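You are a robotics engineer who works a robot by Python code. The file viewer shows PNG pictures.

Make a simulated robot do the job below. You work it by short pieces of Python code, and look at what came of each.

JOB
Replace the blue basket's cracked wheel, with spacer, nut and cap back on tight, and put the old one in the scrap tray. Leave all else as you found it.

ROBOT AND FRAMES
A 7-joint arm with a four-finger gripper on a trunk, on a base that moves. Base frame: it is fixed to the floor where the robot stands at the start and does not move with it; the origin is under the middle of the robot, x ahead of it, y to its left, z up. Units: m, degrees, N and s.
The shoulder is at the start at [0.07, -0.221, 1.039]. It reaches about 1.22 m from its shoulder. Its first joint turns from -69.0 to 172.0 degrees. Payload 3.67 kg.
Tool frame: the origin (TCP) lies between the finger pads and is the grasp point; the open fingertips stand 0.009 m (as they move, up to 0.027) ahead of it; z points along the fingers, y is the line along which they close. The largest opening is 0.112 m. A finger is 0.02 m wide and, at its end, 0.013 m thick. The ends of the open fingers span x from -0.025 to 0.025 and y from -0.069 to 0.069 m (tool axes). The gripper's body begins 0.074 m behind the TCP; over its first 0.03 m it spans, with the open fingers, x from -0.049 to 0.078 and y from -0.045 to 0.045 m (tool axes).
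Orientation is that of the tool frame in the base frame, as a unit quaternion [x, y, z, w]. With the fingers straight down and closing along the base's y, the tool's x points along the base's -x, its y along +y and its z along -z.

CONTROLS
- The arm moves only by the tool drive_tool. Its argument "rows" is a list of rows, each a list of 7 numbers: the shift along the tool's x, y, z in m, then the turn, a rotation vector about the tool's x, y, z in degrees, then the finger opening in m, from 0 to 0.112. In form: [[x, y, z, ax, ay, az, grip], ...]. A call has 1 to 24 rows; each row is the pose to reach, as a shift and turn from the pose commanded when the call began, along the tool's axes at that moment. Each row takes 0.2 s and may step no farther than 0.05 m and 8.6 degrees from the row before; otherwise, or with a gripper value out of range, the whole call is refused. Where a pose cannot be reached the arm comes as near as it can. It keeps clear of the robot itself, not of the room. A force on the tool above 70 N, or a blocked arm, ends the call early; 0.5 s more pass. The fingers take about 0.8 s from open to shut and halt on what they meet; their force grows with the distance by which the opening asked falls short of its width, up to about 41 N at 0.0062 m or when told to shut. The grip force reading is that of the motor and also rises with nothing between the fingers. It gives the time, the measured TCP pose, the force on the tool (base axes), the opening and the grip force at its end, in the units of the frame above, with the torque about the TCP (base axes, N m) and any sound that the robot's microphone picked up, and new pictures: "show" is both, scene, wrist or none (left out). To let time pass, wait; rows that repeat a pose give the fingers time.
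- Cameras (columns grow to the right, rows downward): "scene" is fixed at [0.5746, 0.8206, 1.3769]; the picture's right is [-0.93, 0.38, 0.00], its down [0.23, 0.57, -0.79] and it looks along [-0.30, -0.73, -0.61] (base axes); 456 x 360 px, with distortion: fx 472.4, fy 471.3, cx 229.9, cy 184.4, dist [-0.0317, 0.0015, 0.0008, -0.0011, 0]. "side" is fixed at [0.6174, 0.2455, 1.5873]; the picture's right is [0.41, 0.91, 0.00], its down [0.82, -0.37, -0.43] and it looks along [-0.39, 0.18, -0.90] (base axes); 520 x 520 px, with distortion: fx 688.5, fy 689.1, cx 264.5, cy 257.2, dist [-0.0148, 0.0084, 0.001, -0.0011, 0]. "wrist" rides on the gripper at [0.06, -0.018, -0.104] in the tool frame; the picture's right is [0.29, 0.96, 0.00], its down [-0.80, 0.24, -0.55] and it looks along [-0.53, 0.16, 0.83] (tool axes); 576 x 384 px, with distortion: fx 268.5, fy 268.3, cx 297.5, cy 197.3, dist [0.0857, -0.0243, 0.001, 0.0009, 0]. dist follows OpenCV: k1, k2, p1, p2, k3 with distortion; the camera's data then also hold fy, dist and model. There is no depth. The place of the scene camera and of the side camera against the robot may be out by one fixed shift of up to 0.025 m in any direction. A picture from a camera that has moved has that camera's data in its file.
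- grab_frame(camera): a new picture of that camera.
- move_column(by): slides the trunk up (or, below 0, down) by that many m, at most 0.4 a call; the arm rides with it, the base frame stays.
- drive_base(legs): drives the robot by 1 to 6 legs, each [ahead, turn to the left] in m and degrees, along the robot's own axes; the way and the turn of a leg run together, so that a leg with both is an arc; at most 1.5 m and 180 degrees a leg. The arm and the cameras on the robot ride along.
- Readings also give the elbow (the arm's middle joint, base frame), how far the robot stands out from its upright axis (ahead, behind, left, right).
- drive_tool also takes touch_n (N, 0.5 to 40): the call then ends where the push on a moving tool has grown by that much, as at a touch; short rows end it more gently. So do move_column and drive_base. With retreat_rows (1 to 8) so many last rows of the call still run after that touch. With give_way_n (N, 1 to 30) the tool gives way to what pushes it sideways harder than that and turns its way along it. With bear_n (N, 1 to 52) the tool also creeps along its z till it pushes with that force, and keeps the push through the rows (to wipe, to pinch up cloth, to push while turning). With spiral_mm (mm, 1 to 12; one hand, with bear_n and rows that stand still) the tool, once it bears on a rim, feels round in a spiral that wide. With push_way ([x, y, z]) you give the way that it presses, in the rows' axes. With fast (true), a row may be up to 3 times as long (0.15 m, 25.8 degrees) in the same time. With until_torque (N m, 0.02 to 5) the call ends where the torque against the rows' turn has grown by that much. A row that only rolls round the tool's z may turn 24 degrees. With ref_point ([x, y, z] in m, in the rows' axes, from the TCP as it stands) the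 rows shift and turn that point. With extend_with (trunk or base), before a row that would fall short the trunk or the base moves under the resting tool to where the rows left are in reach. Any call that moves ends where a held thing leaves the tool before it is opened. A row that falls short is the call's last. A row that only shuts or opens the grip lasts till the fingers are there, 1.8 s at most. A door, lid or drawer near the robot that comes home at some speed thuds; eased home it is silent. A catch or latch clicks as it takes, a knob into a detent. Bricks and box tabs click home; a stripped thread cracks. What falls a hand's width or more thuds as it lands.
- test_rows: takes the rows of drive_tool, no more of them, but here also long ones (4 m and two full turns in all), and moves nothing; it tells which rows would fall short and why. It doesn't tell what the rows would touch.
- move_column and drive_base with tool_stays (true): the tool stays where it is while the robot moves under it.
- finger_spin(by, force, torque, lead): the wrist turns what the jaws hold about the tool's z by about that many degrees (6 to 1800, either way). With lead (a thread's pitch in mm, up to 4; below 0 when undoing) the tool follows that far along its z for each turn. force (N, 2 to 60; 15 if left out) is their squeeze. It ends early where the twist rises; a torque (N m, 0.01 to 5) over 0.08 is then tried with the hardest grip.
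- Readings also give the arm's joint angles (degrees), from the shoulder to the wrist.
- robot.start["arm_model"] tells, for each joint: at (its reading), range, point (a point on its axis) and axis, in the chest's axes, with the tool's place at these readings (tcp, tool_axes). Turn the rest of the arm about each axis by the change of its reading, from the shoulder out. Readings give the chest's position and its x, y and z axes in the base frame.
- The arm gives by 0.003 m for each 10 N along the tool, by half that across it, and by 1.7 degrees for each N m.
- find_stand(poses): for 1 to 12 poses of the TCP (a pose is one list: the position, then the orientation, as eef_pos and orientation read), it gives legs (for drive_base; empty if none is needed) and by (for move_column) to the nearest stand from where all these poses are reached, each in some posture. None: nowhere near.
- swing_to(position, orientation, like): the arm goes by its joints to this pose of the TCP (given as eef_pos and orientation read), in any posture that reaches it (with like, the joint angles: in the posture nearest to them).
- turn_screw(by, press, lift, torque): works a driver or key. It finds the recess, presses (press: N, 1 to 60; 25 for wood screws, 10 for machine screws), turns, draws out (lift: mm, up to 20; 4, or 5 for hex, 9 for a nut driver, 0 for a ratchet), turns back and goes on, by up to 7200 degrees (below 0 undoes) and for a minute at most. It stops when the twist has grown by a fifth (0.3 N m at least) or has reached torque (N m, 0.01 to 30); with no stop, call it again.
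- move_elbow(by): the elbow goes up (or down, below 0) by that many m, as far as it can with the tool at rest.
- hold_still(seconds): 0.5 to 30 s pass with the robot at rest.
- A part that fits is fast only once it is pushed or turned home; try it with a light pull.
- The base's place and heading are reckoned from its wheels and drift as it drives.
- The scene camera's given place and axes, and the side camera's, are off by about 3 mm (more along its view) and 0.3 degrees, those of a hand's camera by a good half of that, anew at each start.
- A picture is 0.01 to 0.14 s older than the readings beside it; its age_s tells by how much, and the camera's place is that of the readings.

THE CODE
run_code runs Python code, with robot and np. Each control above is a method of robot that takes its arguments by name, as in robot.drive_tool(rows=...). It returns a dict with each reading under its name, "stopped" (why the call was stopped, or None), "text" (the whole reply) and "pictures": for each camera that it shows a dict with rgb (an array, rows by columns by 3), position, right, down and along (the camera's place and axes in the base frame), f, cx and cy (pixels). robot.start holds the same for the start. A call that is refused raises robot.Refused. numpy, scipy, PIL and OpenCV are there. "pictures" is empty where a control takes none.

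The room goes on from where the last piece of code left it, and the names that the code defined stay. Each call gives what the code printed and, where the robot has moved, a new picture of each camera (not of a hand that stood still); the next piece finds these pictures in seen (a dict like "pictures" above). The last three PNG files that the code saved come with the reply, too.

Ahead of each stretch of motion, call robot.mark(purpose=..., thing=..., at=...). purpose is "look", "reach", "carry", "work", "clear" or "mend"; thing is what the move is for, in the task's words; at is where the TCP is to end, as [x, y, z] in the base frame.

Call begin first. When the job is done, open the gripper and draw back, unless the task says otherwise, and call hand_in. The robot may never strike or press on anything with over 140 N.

Request:
begin()

```text
The code runs in /workdir/runs/start0.
time_s: 0.0
eef_pos: [0.3161, 0.4355, 1.1257]
orientation: [0.001, 1.0, 0.001, -0.001]
ft_force: [-0.4, 0.3, 0.1]
ft_torque: [-0.01, -0.01, -0.05]
opening: 0.1121
grasp_force: 0.0
joint angles: [121.7, -19.2, 105.0, 88.8, 119.7, 93.6, -67.0]
elbow: [0.4743, -0.0154, 1.2995]
trunk travel left (down, up): [-0.487, 0.353]
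robot x, y, heading: [-0.0023, 0.0011, -0.1]
stands out: [0.567, 0.28, 0.514, 0.307]
chest position: [-0.0001, 0.0007, 1.0387]
chest axes: [[1.0, 0.0, -0.0001], [0.0, 1.0, -0.0001], [0.0001, 0.0001, 1.0]]
at 0 s; pictures: scene, wrist, side
```

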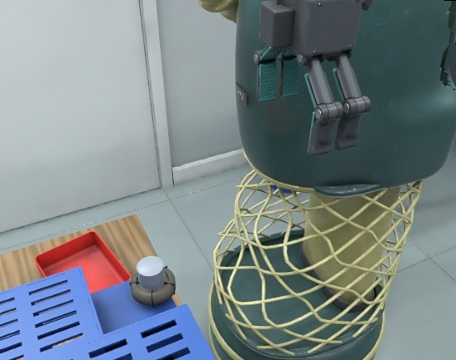

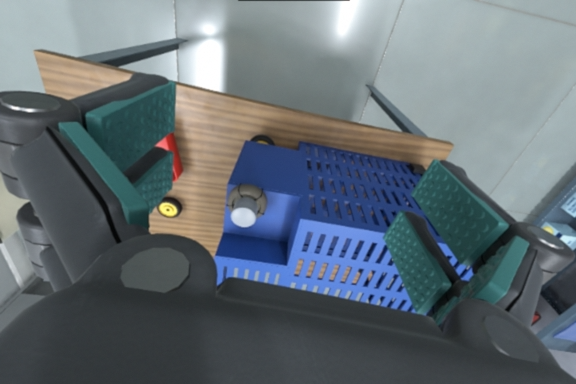

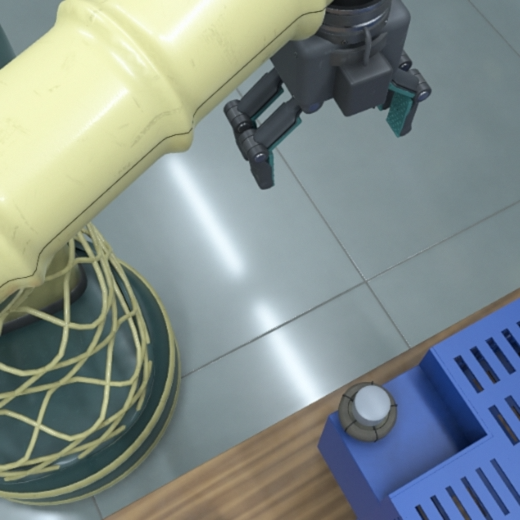

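```python
import numpy as np, cv2
from PIL import Image
s=robot.start
print(s.keys())
for k,v in s.items():
    if k not in('pictures','text'): print(k,v)
for c,p in s['pictures'].items():
    print(c,{k:v for k,v in p.items() if k!='rgb'})
def save(p,name,sc=2,box=None):
    im=Image.fromarray(np.asarray(p['rgb'] if isinstance(p,dict) else p,dtype=np.uint8))
    if box: im=im.crop(box)
    im=im.resize((int(im.width*sc),int(im.height*sc)),Image.LANCZOS); im.save(name)
for c in s['pictures']: save(s['pictures'][c],c+'0.png',2.5)
```

```text
dict_keys(['stopped', 'text', 'time_s', 'eef_pos', 'orientation', 'ft_force', 'ft_torque', 'opening', 'grasp_force', 'joint angles', 'elbow', 'trunk travel left (down, up)', 'robot x, y, heading', 'stands out', 'chest position', 'chest axes', 'pictures', 'arm_model'])
stopped None
time_s 0.0
eef_pos [0.3161, 0.4355, 1.1257]
orientation [0.001, 1.0, 0.001, -0.001]
ft_force [-0.4, 0.3, 0.1]
ft_torque [-0.01, -0.01, -0.05]
opening 0.1121
grasp_force 0.0
joint angles [121.7, -19.2, 105.0, 88.8, 119.7, 93.6, -67.0]
elbow [0.4743, -0.0154, 1.2995]
trunk travel left (down, up) [-0.487, 0.353]
robot x, y, heading [-0.0023, 0.0011, -0.1]
stands out [0.567, 0.28, 0.514, 0.307]
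chest position [-0.0001, 0.0007, 1.0387]
chest axes [[1.0, 0.0, -0.0001], [0.0, 1.0, -0.0001], [0.0001, 0.0001, 1.0]]
arm_model {'at': [121.72, -19.17, 104.96, 88.78, 119.7, 93.57, -67.04], 'range': [[-66.0, 170.0], [-23.0, 147.0], [-147.0, 147.0], [2.0, 144.0], [-164.0, 164.0], [-115.0, 115.0], [-172.0, 172.0]], 'point': [[0.0698, -0.1362, 0.0001], [0.0698, -0.2215, 0.0001], [0.1952, -0.1703, 0.0776], [0.4728, -0.0175, 0.2603], [0.4428, 0.135, 0.2882], [0.3161, 0.4351, 0.3089], [0.3161, 0.4352, 0.2539]], 'axis': [[0.0, -1.0, -0.0001], [0.5258, 0.0001, -0.8506], [0.8034, 0.3283, 0.4967], [-0.4359, -0.2439, 0.8663], [-0.3883, 0.9193, 0.0634], [-0.9212, -0.3891, -0.0011], [0.0006, 0.0015, -1.0]], 'slides': [False, False, False, False, False, False, False], 'tcp': [0.3162, 0.4354, 0.0874], 'tool_axes': [[-1.0, 0.001, -0.0006], [0.001, 1.0, 0.0015], [0.0006, 0.0015, -1.0]]}
scene {'position': array([0.5746, 0.8206, 1.3769]), 'right': array([-0.9263,  0.3767,  0.    ]), 'down': array([ 0.2309,  0.5677, -0.7902]), 'along': array([-0.2977, -0.7319, -0.6129]), 'f': 472.4, 'cx': 229.9, 'cy': 184.4, 'fy': 471.3, 'dist': array([-0.0317,  0.0015,  0.0008, -0.0011,  0.    ]), 'model': 'radial', 'age_s': 0.034}
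wrist {'position': array([0.2573, 0.4191, 1.2295]), 'right': array([-0.2874,  0.9578,  0.0015]), 'down': array([0.7966, 0.2383, 0.5556]), 'along': array([ 0.5317,  0.1609, -0.8315]), 'f': 268.5, 'cx': 297.5, 'cy': 197.3, 'fy': 268.3, 'dist': array([ 0.0857, -0.0243,  0.001 ,  0.0009,  0.    ]), 'model': 'radial', 'age_s': 0.013}
side {'position': array([0.6174, 0.2455, 1.5873]), 'right': array([0.4147, 0.9099, 0.    ]), 'down': array([ 0.8213, -0.3743, -0.4306]), 'along': array([-0.3918,  0.1786, -0.9025]), 'f': 688.5, 'cx': 264.5, 'cy': 257.2, 'fy': 689.1, 'dist': array([-0.0148,  0.0084,  0.001 , -0.0011,  0.    ]), 'model': 'radial', 'age_s': 0.039}
at 0 s; pictures: scene0.png, wrist0.png, side0.png
```

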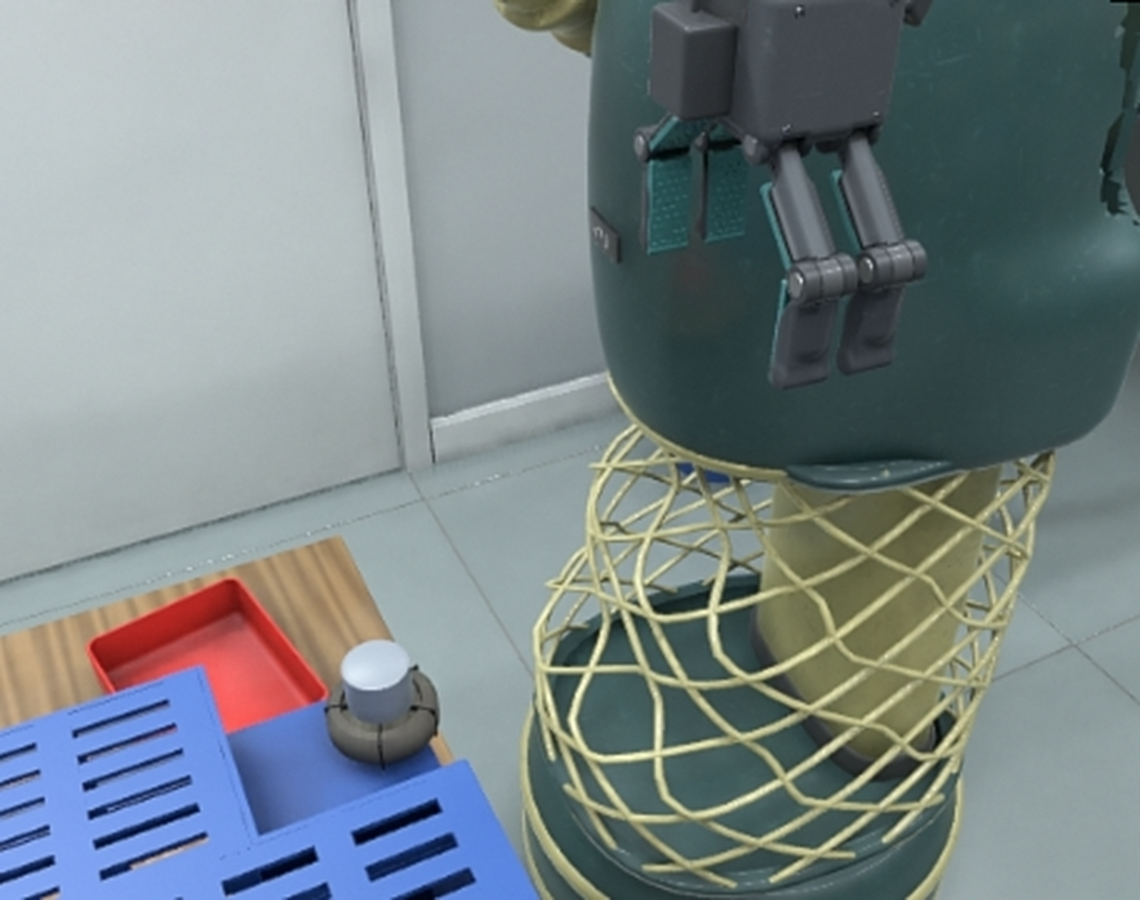

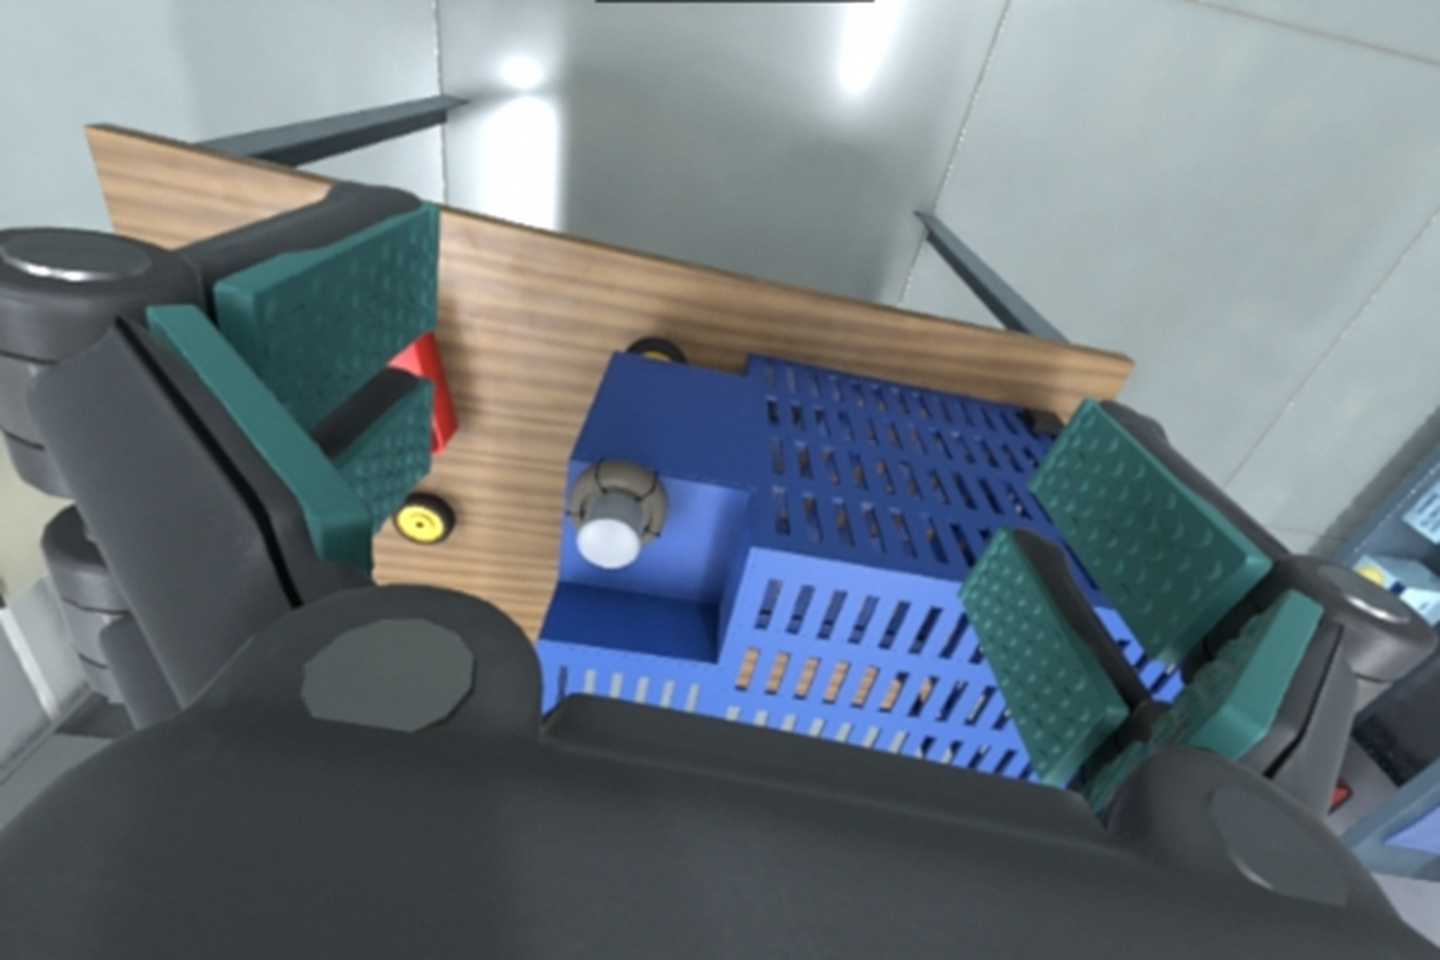

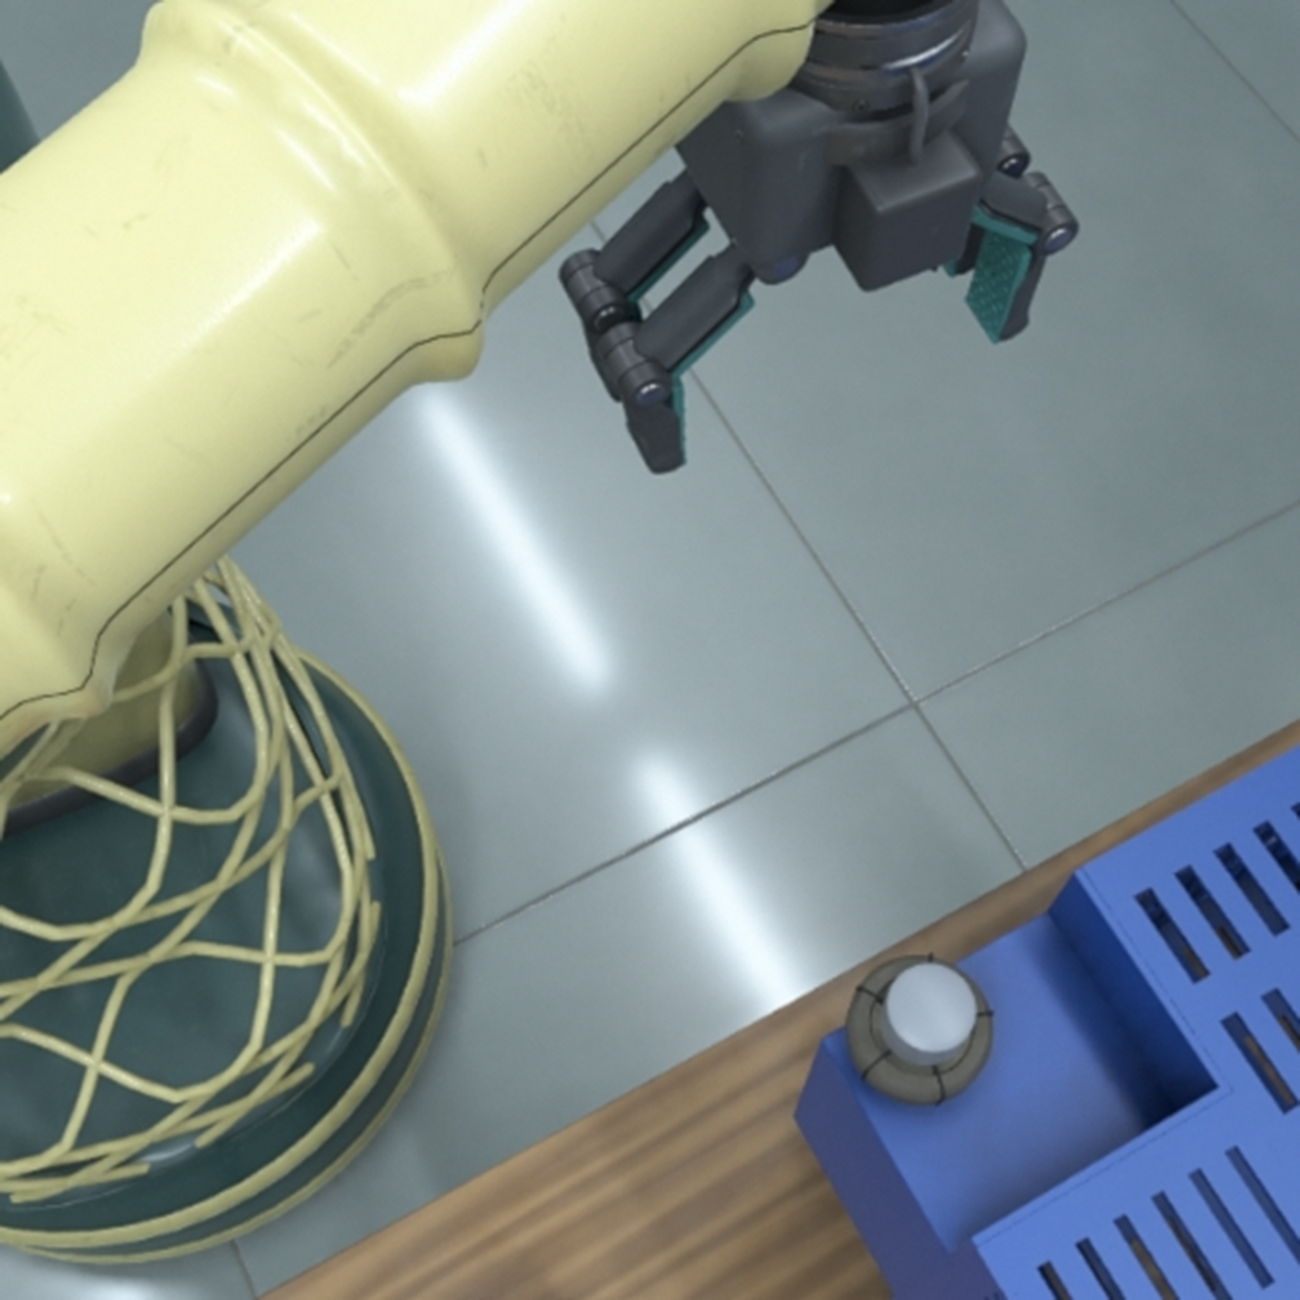

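```python
from scipy.spatial.transform import Rotation as Rot
def K(p): return np.array([[p['f'],0,p['cx']],[0,p.get('fy',p['f']),p['cy']],[0,0,1.]])
def Rc(p): return np.array([p['right'],p['down'],p['along']]).T
def ray(p,uv):
    n=cv2.undistortPoints(np.array([[uv]],float),K(p),np.array(p['dist'],float))[0,0]
    d=Rc(p)@np.array([n[0],n[1],1.]); return np.array(p['position'],float),d/np.linalg.norm(d)
def proj(p,X):
    X=np.atleast_2d(np.array(X,float)); Xc=(X-np.array(p['position']))@Rc(p)
    return cv2.projectPoints(Xc,np.zeros(3),np.zeros(3),K(p),np.array(p['dist'],float))[0][:,0]
def tri(*obs):
    A=np.zeros((3,3));b=np.zeros(3);rs=[ray(p,uv) for p,uv in obs]
    for o,d in rs:
        M=np.eye(3)-np.outer(d,d);A+=M;b+=M@o
    X=np.linalg.solve(A,b)
    return X,[float(np.linalg.norm(np.cross(X-o,d))) for o,d in rs]
def onz(p,uv,z):
    o,d=ray(p,uv); return o+d*(z-o[2])/d[2]
np.set_printoptions(precision=4,suppress=True)
P0=s['pictures'];sc,wr,sd=P0['scene'],P0['wrist'],P0['side']
def u(x,y,k=2.5): return ((x+.5)/k-.5,(y+.5)/k-.5)
print('cap',tri((sc,u(376,664)),(wr,u(609,542)),(sd,u(932,1005))))
print('cap ss',tri((sc,u(376,664)),(sd,u(932,1005))))
print('cap ws',tri((wr,u(609,542)),(sd,u(932,1005))))
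print('cap wsc',tri((wr,u(609,542)),(sc,u(376,664))))
print('inner corner top',tri((sc,u(259,835)),(wr,u(717,661)),(sd,u(1217,1087))),tri((sc,u(259,835)),(sd,u(1217,1087))))
print('corner y top',tri((sc,u(467,760)),(wr,u(752,548)),(sd,u(1077,870))),tri((sc,u(467,760)),(sd,u(1077,870))))
print('corner x top',tri((sc,u(203,667)),(wr,u(540,638)),(sd,u(973,1240))),tri((sc,u(203,667)),(sd,u(973,1240))))
print('ledge corner',tri((wr,u(570,459)),(sd,u(824,1040))))
print('ledge y corner',tri((wr,u(750,489)),(sd,u(1047,912))))
print('low corner',tri((wr,u(616,353)),(sd,u(795,1112))))
save(sc,'a.png',8,(110,235,200,325));save(sd,'b.png',8,(310,360,420,470));save(wr,'c.png',6,(140,110,320,260))
```

```text
cap (array([0.5122, 0.4082, 0.9257]), [0.006342454418209142, 0.007505726898358684, 0.0024457068660956524])
cap ss (array([0.5149, 0.4059, 0.932 ]), [0.000597564061792522, 0.0005975640617926852])
cap ws (array([0.5133, 0.4117, 0.9149]), [0.00163234751961062, 0.0016323475196106207])
cap wsc (array([0.5102, 0.4092, 0.9278]), [0.006718192966764423, 0.006718192966764426])
inner corner top (array([0.5851, 0.4913, 0.9301]), [0.006912491447519904, 0.008814826515576739, 0.0029507533629626664]) (array([0.5876, 0.4875, 0.9358]), [0.00027229791464493326, 0.0002722979146447397])
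corner y top (array([0.4887, 0.4861, 0.9308]), [0.005978152272062485, 0.007922254300379033, 0.003205952258225409]) (array([0.4918, 0.4828, 0.9356]), [0.0007582755229894946, 0.0007582755229895371])
corner x top (array([0.5951, 0.3807, 0.9295]), [0.005778595221491697, 0.007228680167062317, 0.0027415536493464593]) (array([0.5965, 0.378 , 0.9348]), [0.000993742077521975, 0.0009937420775220614])
ledge corner (array([0.4989, 0.3757, 0.8606]), [0.0009375212038088436, 0.0009375212038088579])
ledge y corner (array([0.4891, 0.4913, 0.8583]), [0.0019977755273626516, 0.0019977755273628047])
low corner (array([0.4974, 0.377 , 0.6863]), [0.0014059219525213793, 0.0014059219525211642])
at 0 s; pictures: a.png, b.png, c.png
```

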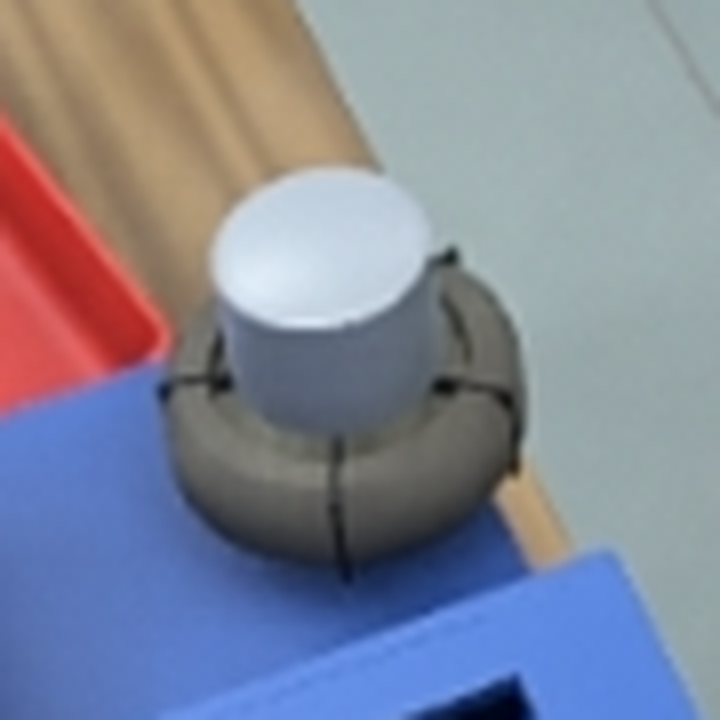

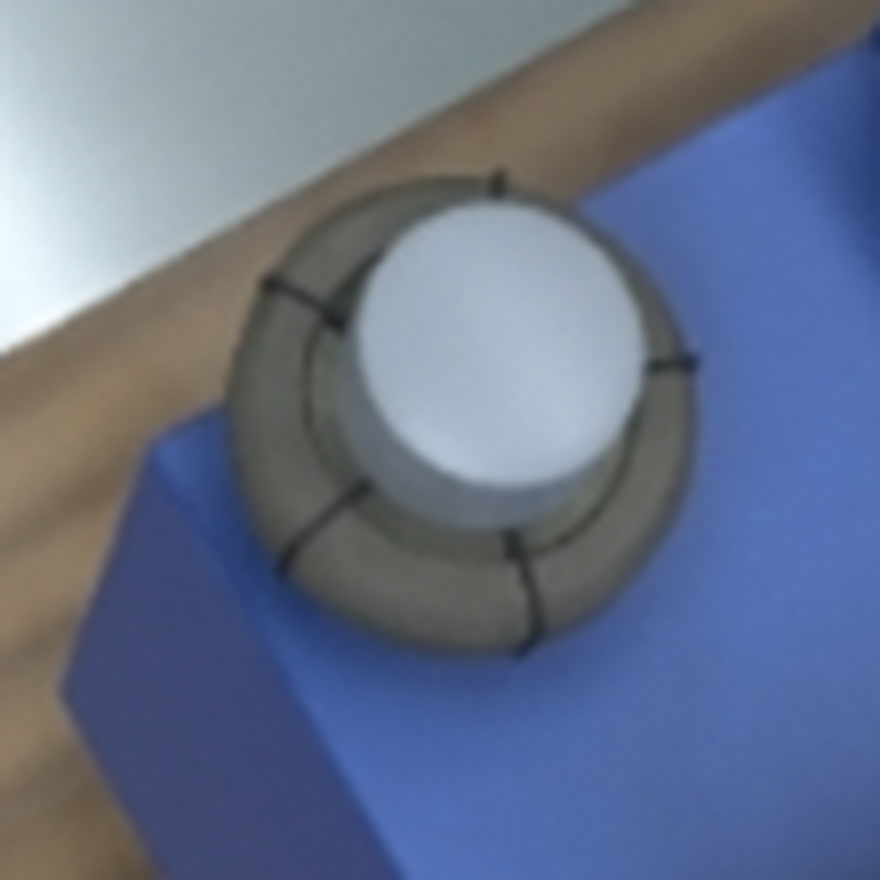

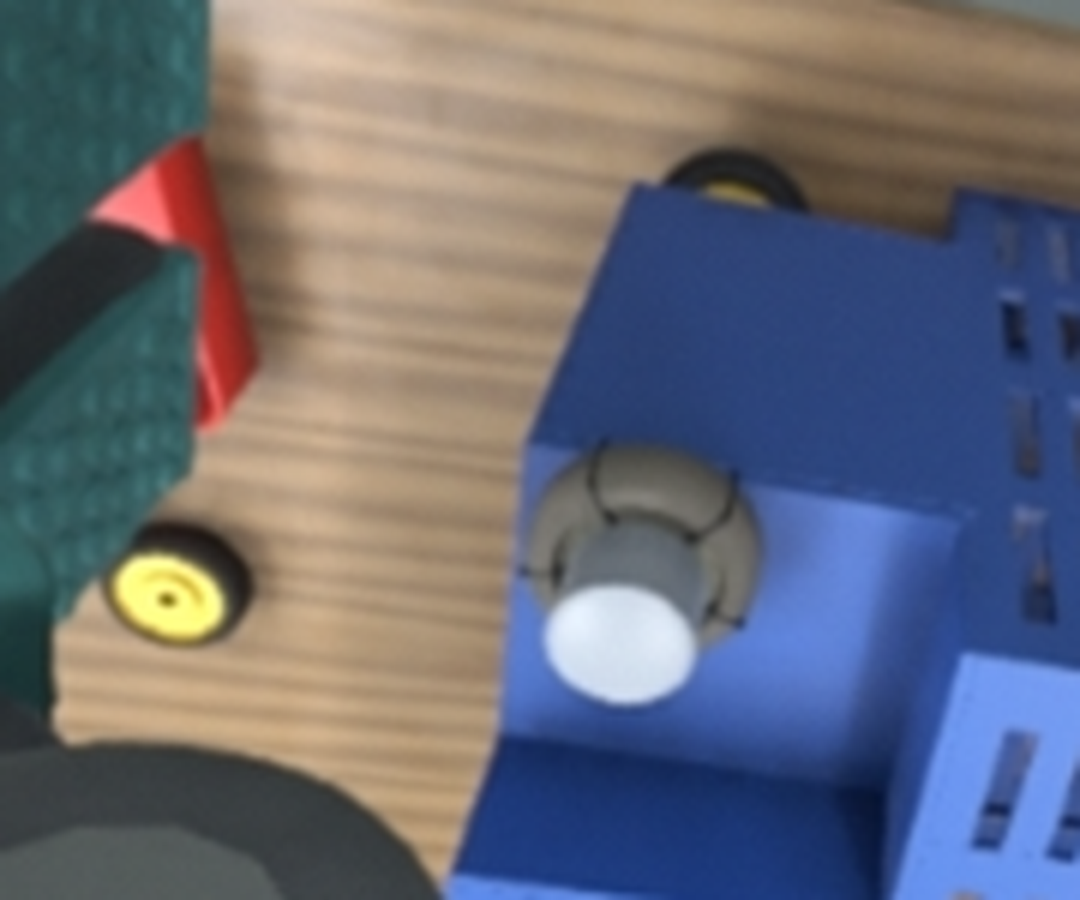

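```python
def Rq(q): return Rot.from_quat(q).as_matrix()
T0=np.array(s['eef_pos']);R0=Rq(s['orientation'])
pts=[[x,y,0.009] for x in(-.025,-.005,.005,.025) for y in(-.056,.056)]
W=np.array([T0+R0@np.array(p) for p in pts])
def overlay(p,W,name,sc=4,box=None,col=(255,0,0),extra=None):
    im=Image.fromarray(np.asarray(p['rgb'],dtype=np.uint8))
    if box is None: box=(0,0,im.width,im.height)
    im=im.crop(box);im=np.array(im.resize((int(im.width*sc),int(im.height*sc)),Image.BICUBIC))
    if W is not None:
      for q in proj(p,W):
        cv2.circle(im,(int(round((q[0]+.5-box[0])*sc-.5)),int(round((q[1]+.5-box[1])*sc-.5))),2,col,-1)
    Image.fromarray(im).save(name)
def avg(cam,n=6):
    ps=[robot.grab_frame(camera=cam) for _ in range(n)]
    ps=[q['pictures'][cam] for q in ps]
    p=dict(ps[-1]);p['rgb']=np.mean([q['rgb'].astype(float) for q in ps],0).round().astype(np.uint8);return p
sc=avg('scene');sd=avg('side');wr=avg('wrist')
overlay(sc,W,'a.png',7,(240,30,390,180));overlay(sd,W,'b.png',5,(210,50,450,210))
overlay(wr,W,'c.png',2.5)
print(robot.grab_frame(camera='wrist')['text'])
```

```text
taken
at 0 s; pictures: a.png, b.png, c.png
```

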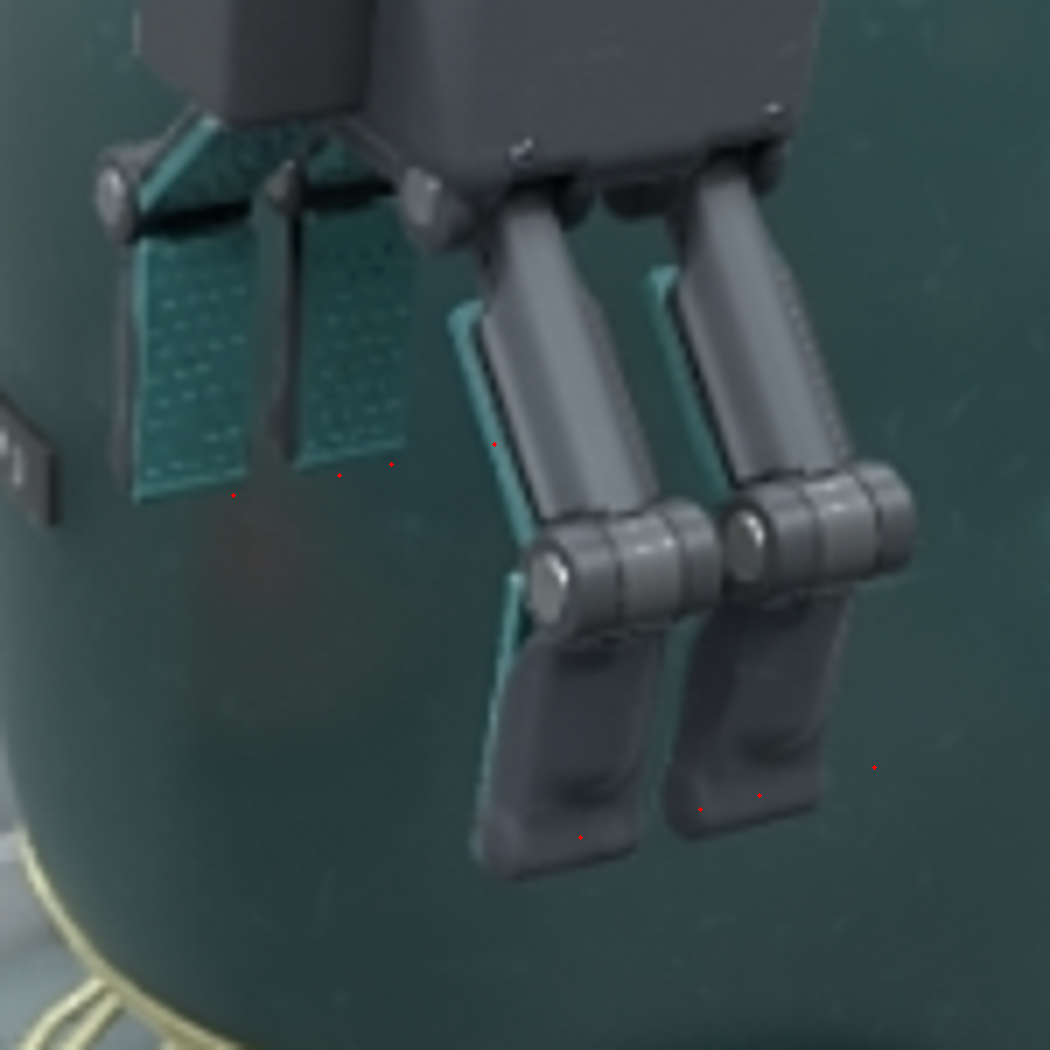

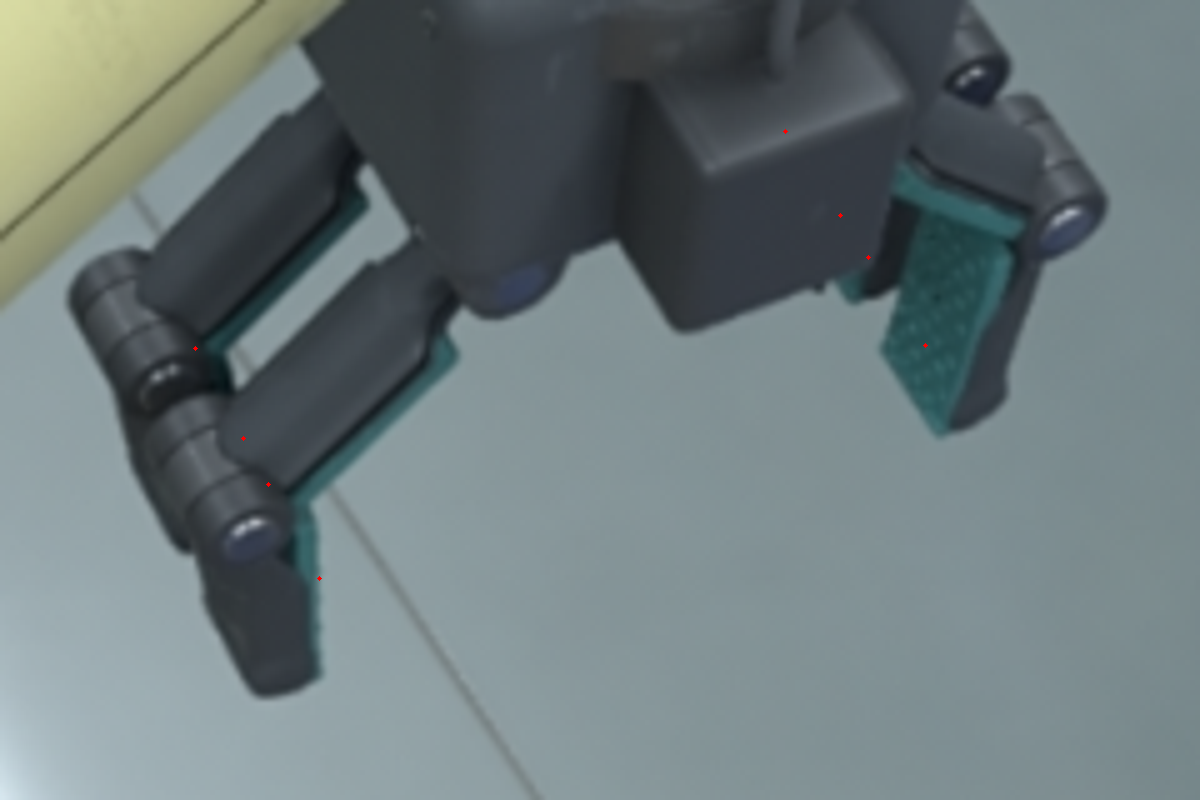

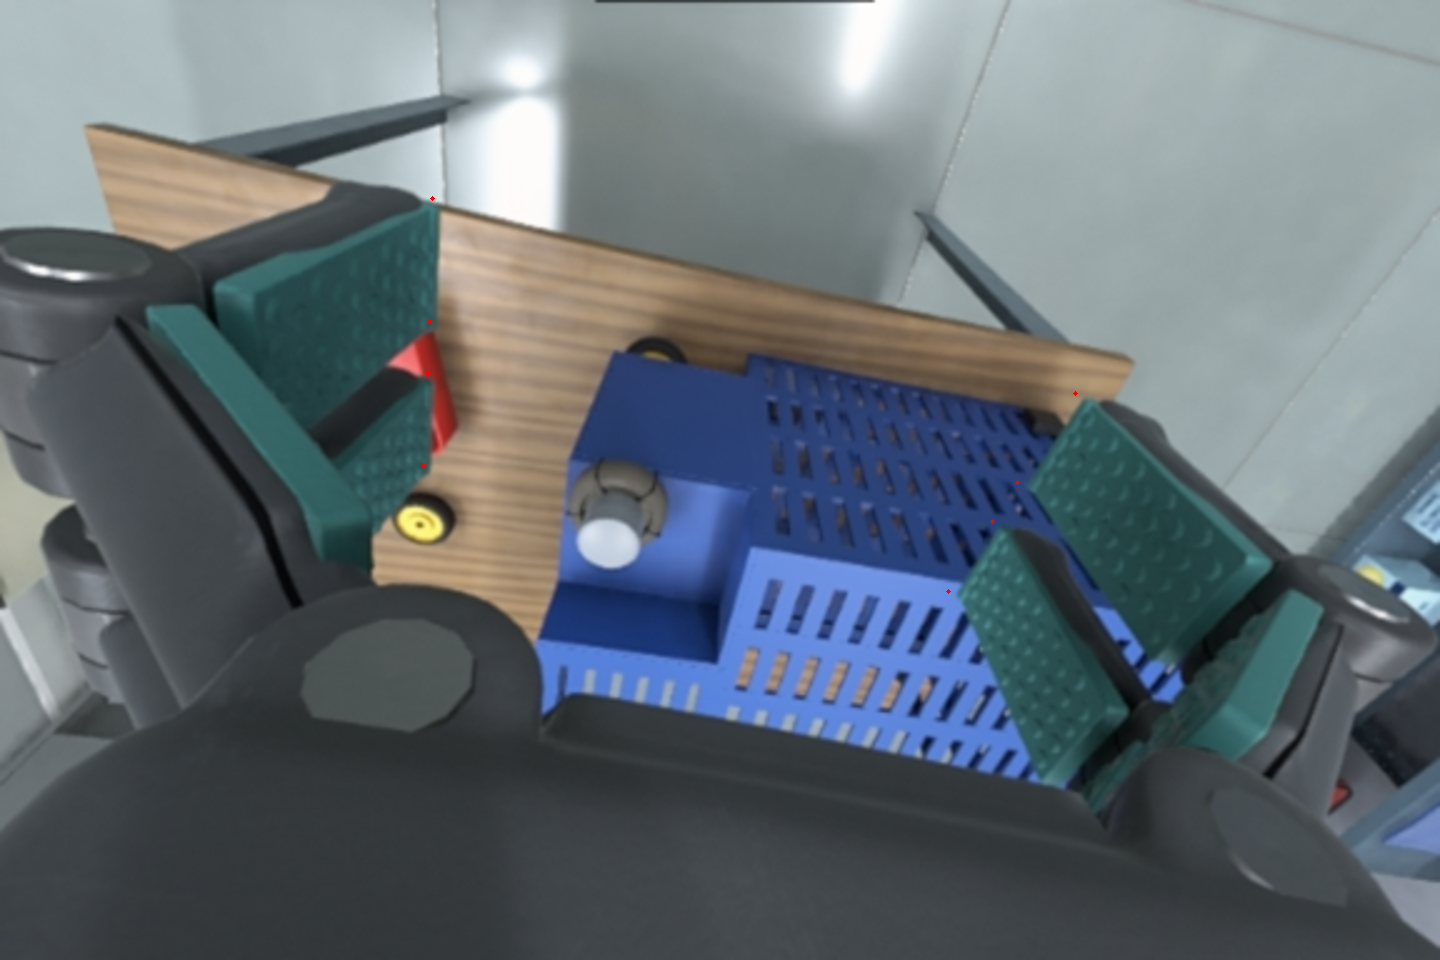

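```python
def grid(p,name,box,sc=8,step=10,W=None):
    im=Image.fromarray(np.asarray(p['rgb'],dtype=np.uint8)).crop(box)
    im=np.array(im.resize((int(im.width*sc),int(im.height*sc)),Image.BICUBIC))
    for x in range(box[0]-box[0]%step+step,box[2],step):
        X=int((x+.5-box[0])*sc);cv2.line(im,(X,0),(X,8),(255,255,0),1);cv2.putText(im,str(x),(X-12,22),0,.4,(255,255,0),1)
    for y in range(box[1]-box[1]%step+step,box[3],step):
        Y=int((y+.5-box[1])*sc);cv2.line(im,(0,Y),(8,Y),(255,255,0),1);cv2.putText(im,str(y),(10,Y+4),0,.4,(255,255,0),1)
    if W is not None:
      for q in proj(p,W):
        cv2.circle(im,(int(round((q[0]+.5-box[0])*sc-.5)),int(round((q[1]+.5-box[1])*sc-.5))),1,(255,0,0),-1)
    Image.fromarray(im).save(name)
def ub(x,y,box,sc): return ((x+.5)/sc-.5+box[0],(y+.5)/sc-.5+box[1])
grid(wr,'a.png',(120,65,220,205),8,W=W);grid(wr,'b.png',(360,140,470,260),8,W=W)
```

```text
at 0 s; pictures: a.png, b.png
```

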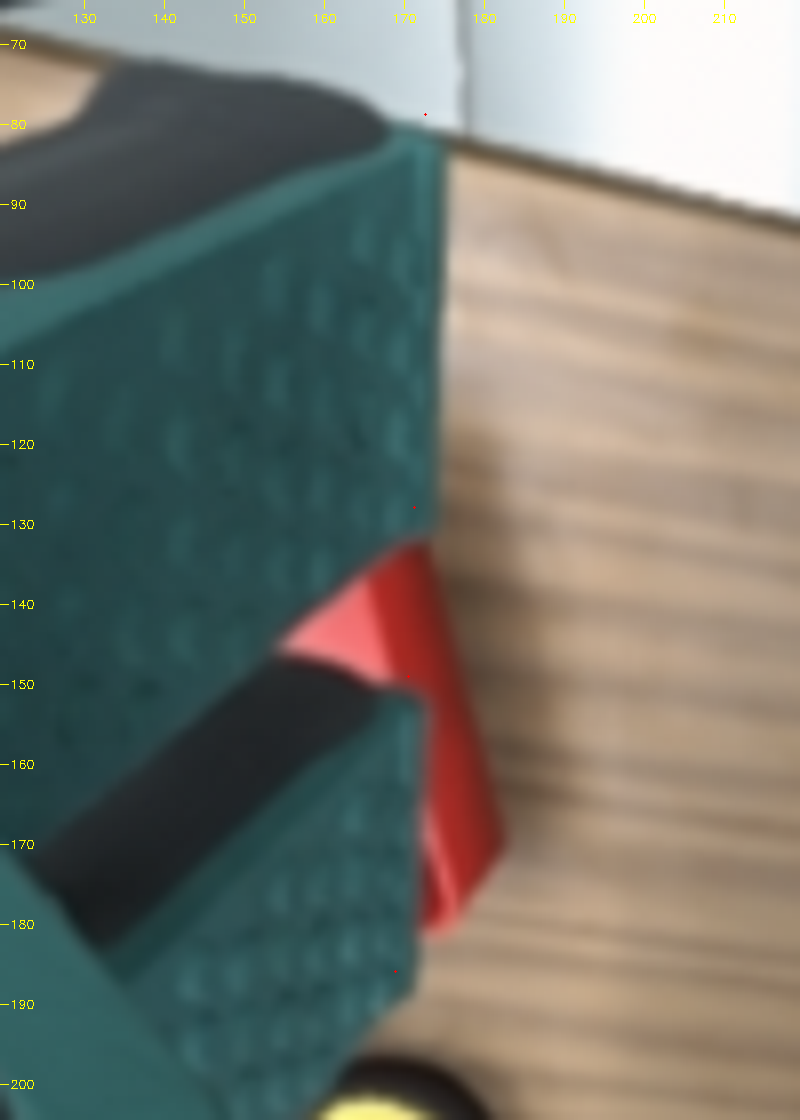

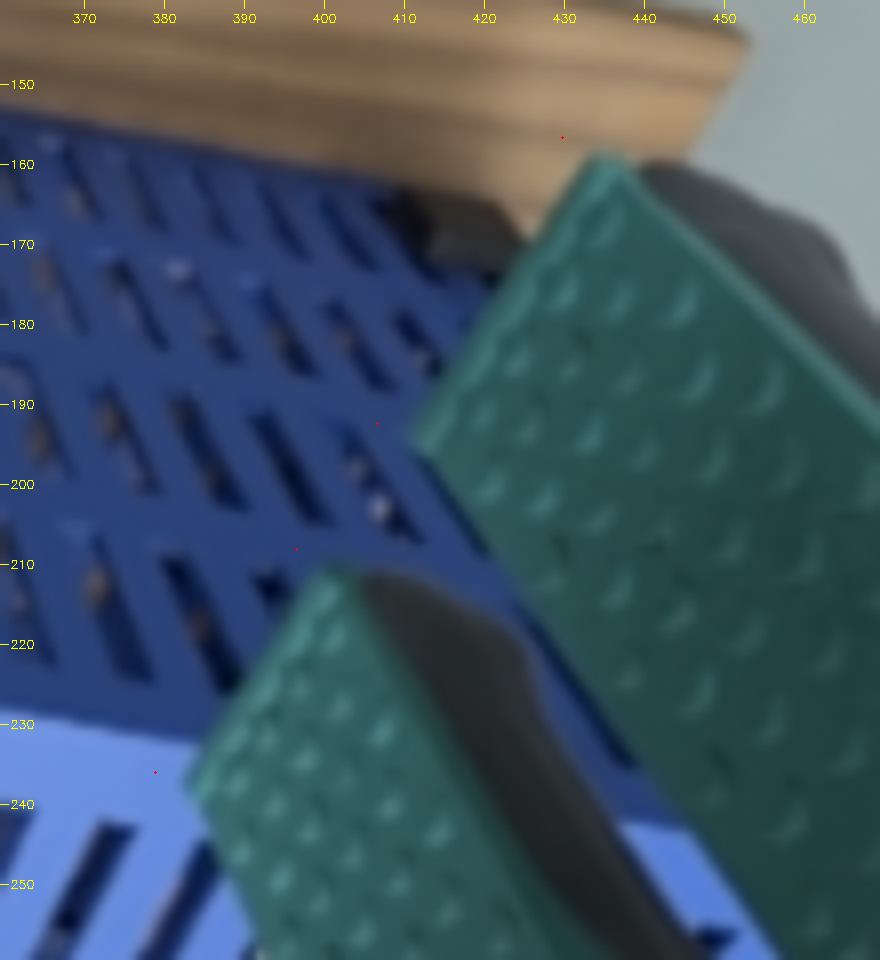

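```python
from scipy.optimize import least_squares
fp_w={(.025,-.056):(175.6,81.5),(.005,-.056):(174.0,131),(-.005,-.056):(173.2,151.5),(-.025,-.056):(171.5,188.3),
(.025,.056):(433.5,158.3),(.005,.056):(410.3,194.8),(-.005,.056):(399.8,210.3),(-.025,.056):(382.3,238)}
bs=(240,30,390,180);bd=(210,50,450,210)
fp_s={(-.025,-.056):ub(137,501,bs,7),(-.005,-.056):ub(245,479,bs,7),(.005,-.056):ub(298,468,bs,7),(.025,-.056):ub(403,447,bs,7)}
fp_d={(-.025,.056):ub(940,437,bd,5),(-.005,.056):ub(880,349,bd,5),(.005,.056):ub(851,304,bd,5),(-.025,-.056):ub(322,675,bd,5)}
def corr(p,dt,dr,cam_axes=False):
    q=dict(p);R=Rc(p)
    q['position']=np.array(p['position'])+(R@dt if cam_axes else dt)
    R2=R@Rot.from_rotvec(dr).as_matrix();q['right'],q['down'],q['along']=R2.T;return q
feats={'cap':[('s',ub(323,249,(110,235),8)),('d',ub(502,343,(310,360),8)),('w',ub(620,643,(140,110),6))],
'inner':[('s',u(259,835)),('w',u(717,661)),('d',u(1217,1087))],
'cy':[('s',u(467,760)),('w',u(752,548)),('d',u(1077,870))],
'cx':[('s',u(203,667)),('w',u(540,638)),('d',u(973,1240))],
'ledge':[('w',u(570,459)),('d',u(824,1040))],'low':[('w',u(616,353)),('d',u(795,1112))],
'tabc':[('w',u(86,127)),('s',u(342,537))]}
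names=list(feats)
def cams(x): return {'w':corr(wr,x[0:3],x[3:6],True),'s':corr(sc,x[6:9]+x[9:12],x[12:15]),'d':corr(sd,x[6:9]+x[15:18],x[18:21])}
def res(x):
    C=cams(x);r=[]
    for c,fp in(('w',fp_w),('s',fp_s),('d',fp_d)):
        for (a,b),uv in fp.items(): r+=list((proj(C[c],T0+R0@np.array([a,b,.009+x[21]]))[0]-uv)/.5)
    for i,n in enumerate(names):
        for c,uv in feats[n]: r+=list((proj(C[c],x[22+3*i:25+3*i])[0]-uv)/.7)
    r+=list(x[0:3]/.0018)+list(x[3:6]/.003)+list(x[6:9]/.02)+list(x[9:12]/.003)+list(x[12:15]/.005)+list(x[15:18]/.003)+list(x[18:21]/.005)+[x[21]/.0005]
    return np.array(r)
C0={'w':wr,'s':sc,'d':sd}
x0=np.r_[np.zeros(22),np.concatenate([tri(*[(C0[c],uv) for c,uv in feats[n]])[0] for n in names])]
sol=least_squares(res,x0);X=sol.x
print(sol.cost,X[:22]);print(sol.fun.round(1))
cov=np.linalg.inv(sol.jac.T@sol.jac)
for i,n in enumerate(names):print(n,X[22+3*i:25+3*i],np.sqrt(np.diag(cov))[22+3*i:25+3*i])
CAL=X[:22].copy()
def fix(p,c):
    x=CAL
    if c=='wrist':return corr(p,x[0:3],x[3:6],True)
    if c=='scene':return corr(p,x[6:9]+x[9:12],x[12:15])
    return corr(p,x[6:9]+x[15:18],x[18:21])
```

```text
7.719298195010302 [-0.0015 -0.0012  0.0005 -0.001   0.0003  0.0021 -0.0171  0.0061 -0.0017
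 -0.0006 -0.0006 -0.0005  0.0034 -0.0037 -0.0026  0.0002  0.0007  0.0005
  0.0021  0.0004  0.0004 -0.0001]
[ 0.1  0.   0.  -0.7 -0.   0.3 -0.1  0.2  0.3  0.8 -0.4 -0.7  0.3 -0.3
 -0.6  0.1 -0.  -0.5 -0.  -0.1  0.   0.1 -0.1  0.4 -0.6  0.   0.1 -0.8
  0.2 -0.4  0.7  0.8  0.1 -0.2 -0.2  0.2  0.5  0.2  0.8  0.3 -0.   1.
 -0.3  0.4 -0.5 -0.4  1.  -0.3 -0.2  0.2 -0.1  0.4 -0.7  0.1  0.1 -0.3
  0.3  0.2 -0.2  0.  -0.5 -0.3  0.4 -0.   0.3 -0.3 -0.4 -0.4 -0.8 -0.7
  0.3 -0.3  0.1  0.7 -0.9  0.3 -0.1 -0.2 -0.2 -0.2  0.7 -0.7 -0.5  0.1
  0.2  0.2  0.4  0.1  0.1 -0.2]
cap [0.4985 0.4121 0.9335] [0.001  0.0007 0.0017]
inner [0.5701 0.4938 0.937 ] [0.0012 0.0009 0.0017]
cy [0.4754 0.4888 0.9384] [0.0009 0.0007 0.0016]
cx [0.5794 0.3851 0.9366] [0.0013 0.0008 0.0017]
ledge [0.4842 0.3781 0.8827] [0.0012 0.0009 0.0024]
low [0.483  0.3789 0.7184] [0.0016 0.0013 0.0045]
tabc [ 0.4524 -0.0114  0.6597] [0.0021 0.0053 0.0065]
at 0 s; pictures: none, as the robot has not moved
```

```python
S,D,Wc=fix(sc,'scene'),fix(sd,'side'),fix(wr,'wrist')
def circ(c,r,z,n=48): 
    a=np.linspace(0,2*np.pi,n,endpoint=False);return np.c_[c[0]+r*np.cos(a),c[1]+r*np.sin(a),np.full(n,z)]
AX=np.array([.4985,.4121])
M=np.r_[circ(AX,.018,.9335),circ(AX,.018,.906),circ(AX,.031,.896)]
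grid(S,'a.png',(115,240,195,320),10,W=M);grid(D,'b.png',(325,365,415,455),10,W=M);grid(Wc,'c.png',(210,170,290,240),12,W=M)
for z in(.68,):
  print('spare',onz(Wc,ub(168,599,(140,110),6),z),onz(Wc,ub(103,590,(140,110),6),z-.01),onz(Wc,ub(253,580,(140,110),6),z-.01))
for z in(.69,.70):
  print('tray',[onz(S,u(*q),z) for q in((87,645),(238,575),(330,697))], onz(Wc,ub(215,432,(140,110),6),z))
print('tray bottom',onz(Wc,ub(258,362,(140,110),6),.664))
print('table',[onz(Wc,u(*q),.664) for q in((86,127),(1133,362),(117,232),(1112,398))])
```

```text
spare [0.7347 0.2246 0.68  ] [0.746  0.1957 0.67  ] [0.7236 0.2539 0.67  ]
tray [array([0.6745, 0.0782, 0.69  ]), array([0.5494, 0.0407, 0.69  ]), array([0.5067, 0.2029, 0.69  ])] [0.6397 0.2422 0.69  ]
tray [array([0.6728, 0.0891, 0.7   ]), array([0.5496, 0.0521, 0.7   ]), array([0.5074, 0.212 , 0.7   ])] [0.6326 0.2454 0.7   ]
tray bottom [0.621  0.2479 0.664 ]
table [array([ 0.4512, -0.0085,  0.664 ]), array([0.3889, 0.8127, 0.664 ]), array([ 0.5232, -0.0033,  0.664 ]), array([0.4239, 0.8157, 0.664 ])]
at 0 s; pictures: a.png, b.png, c.png
```

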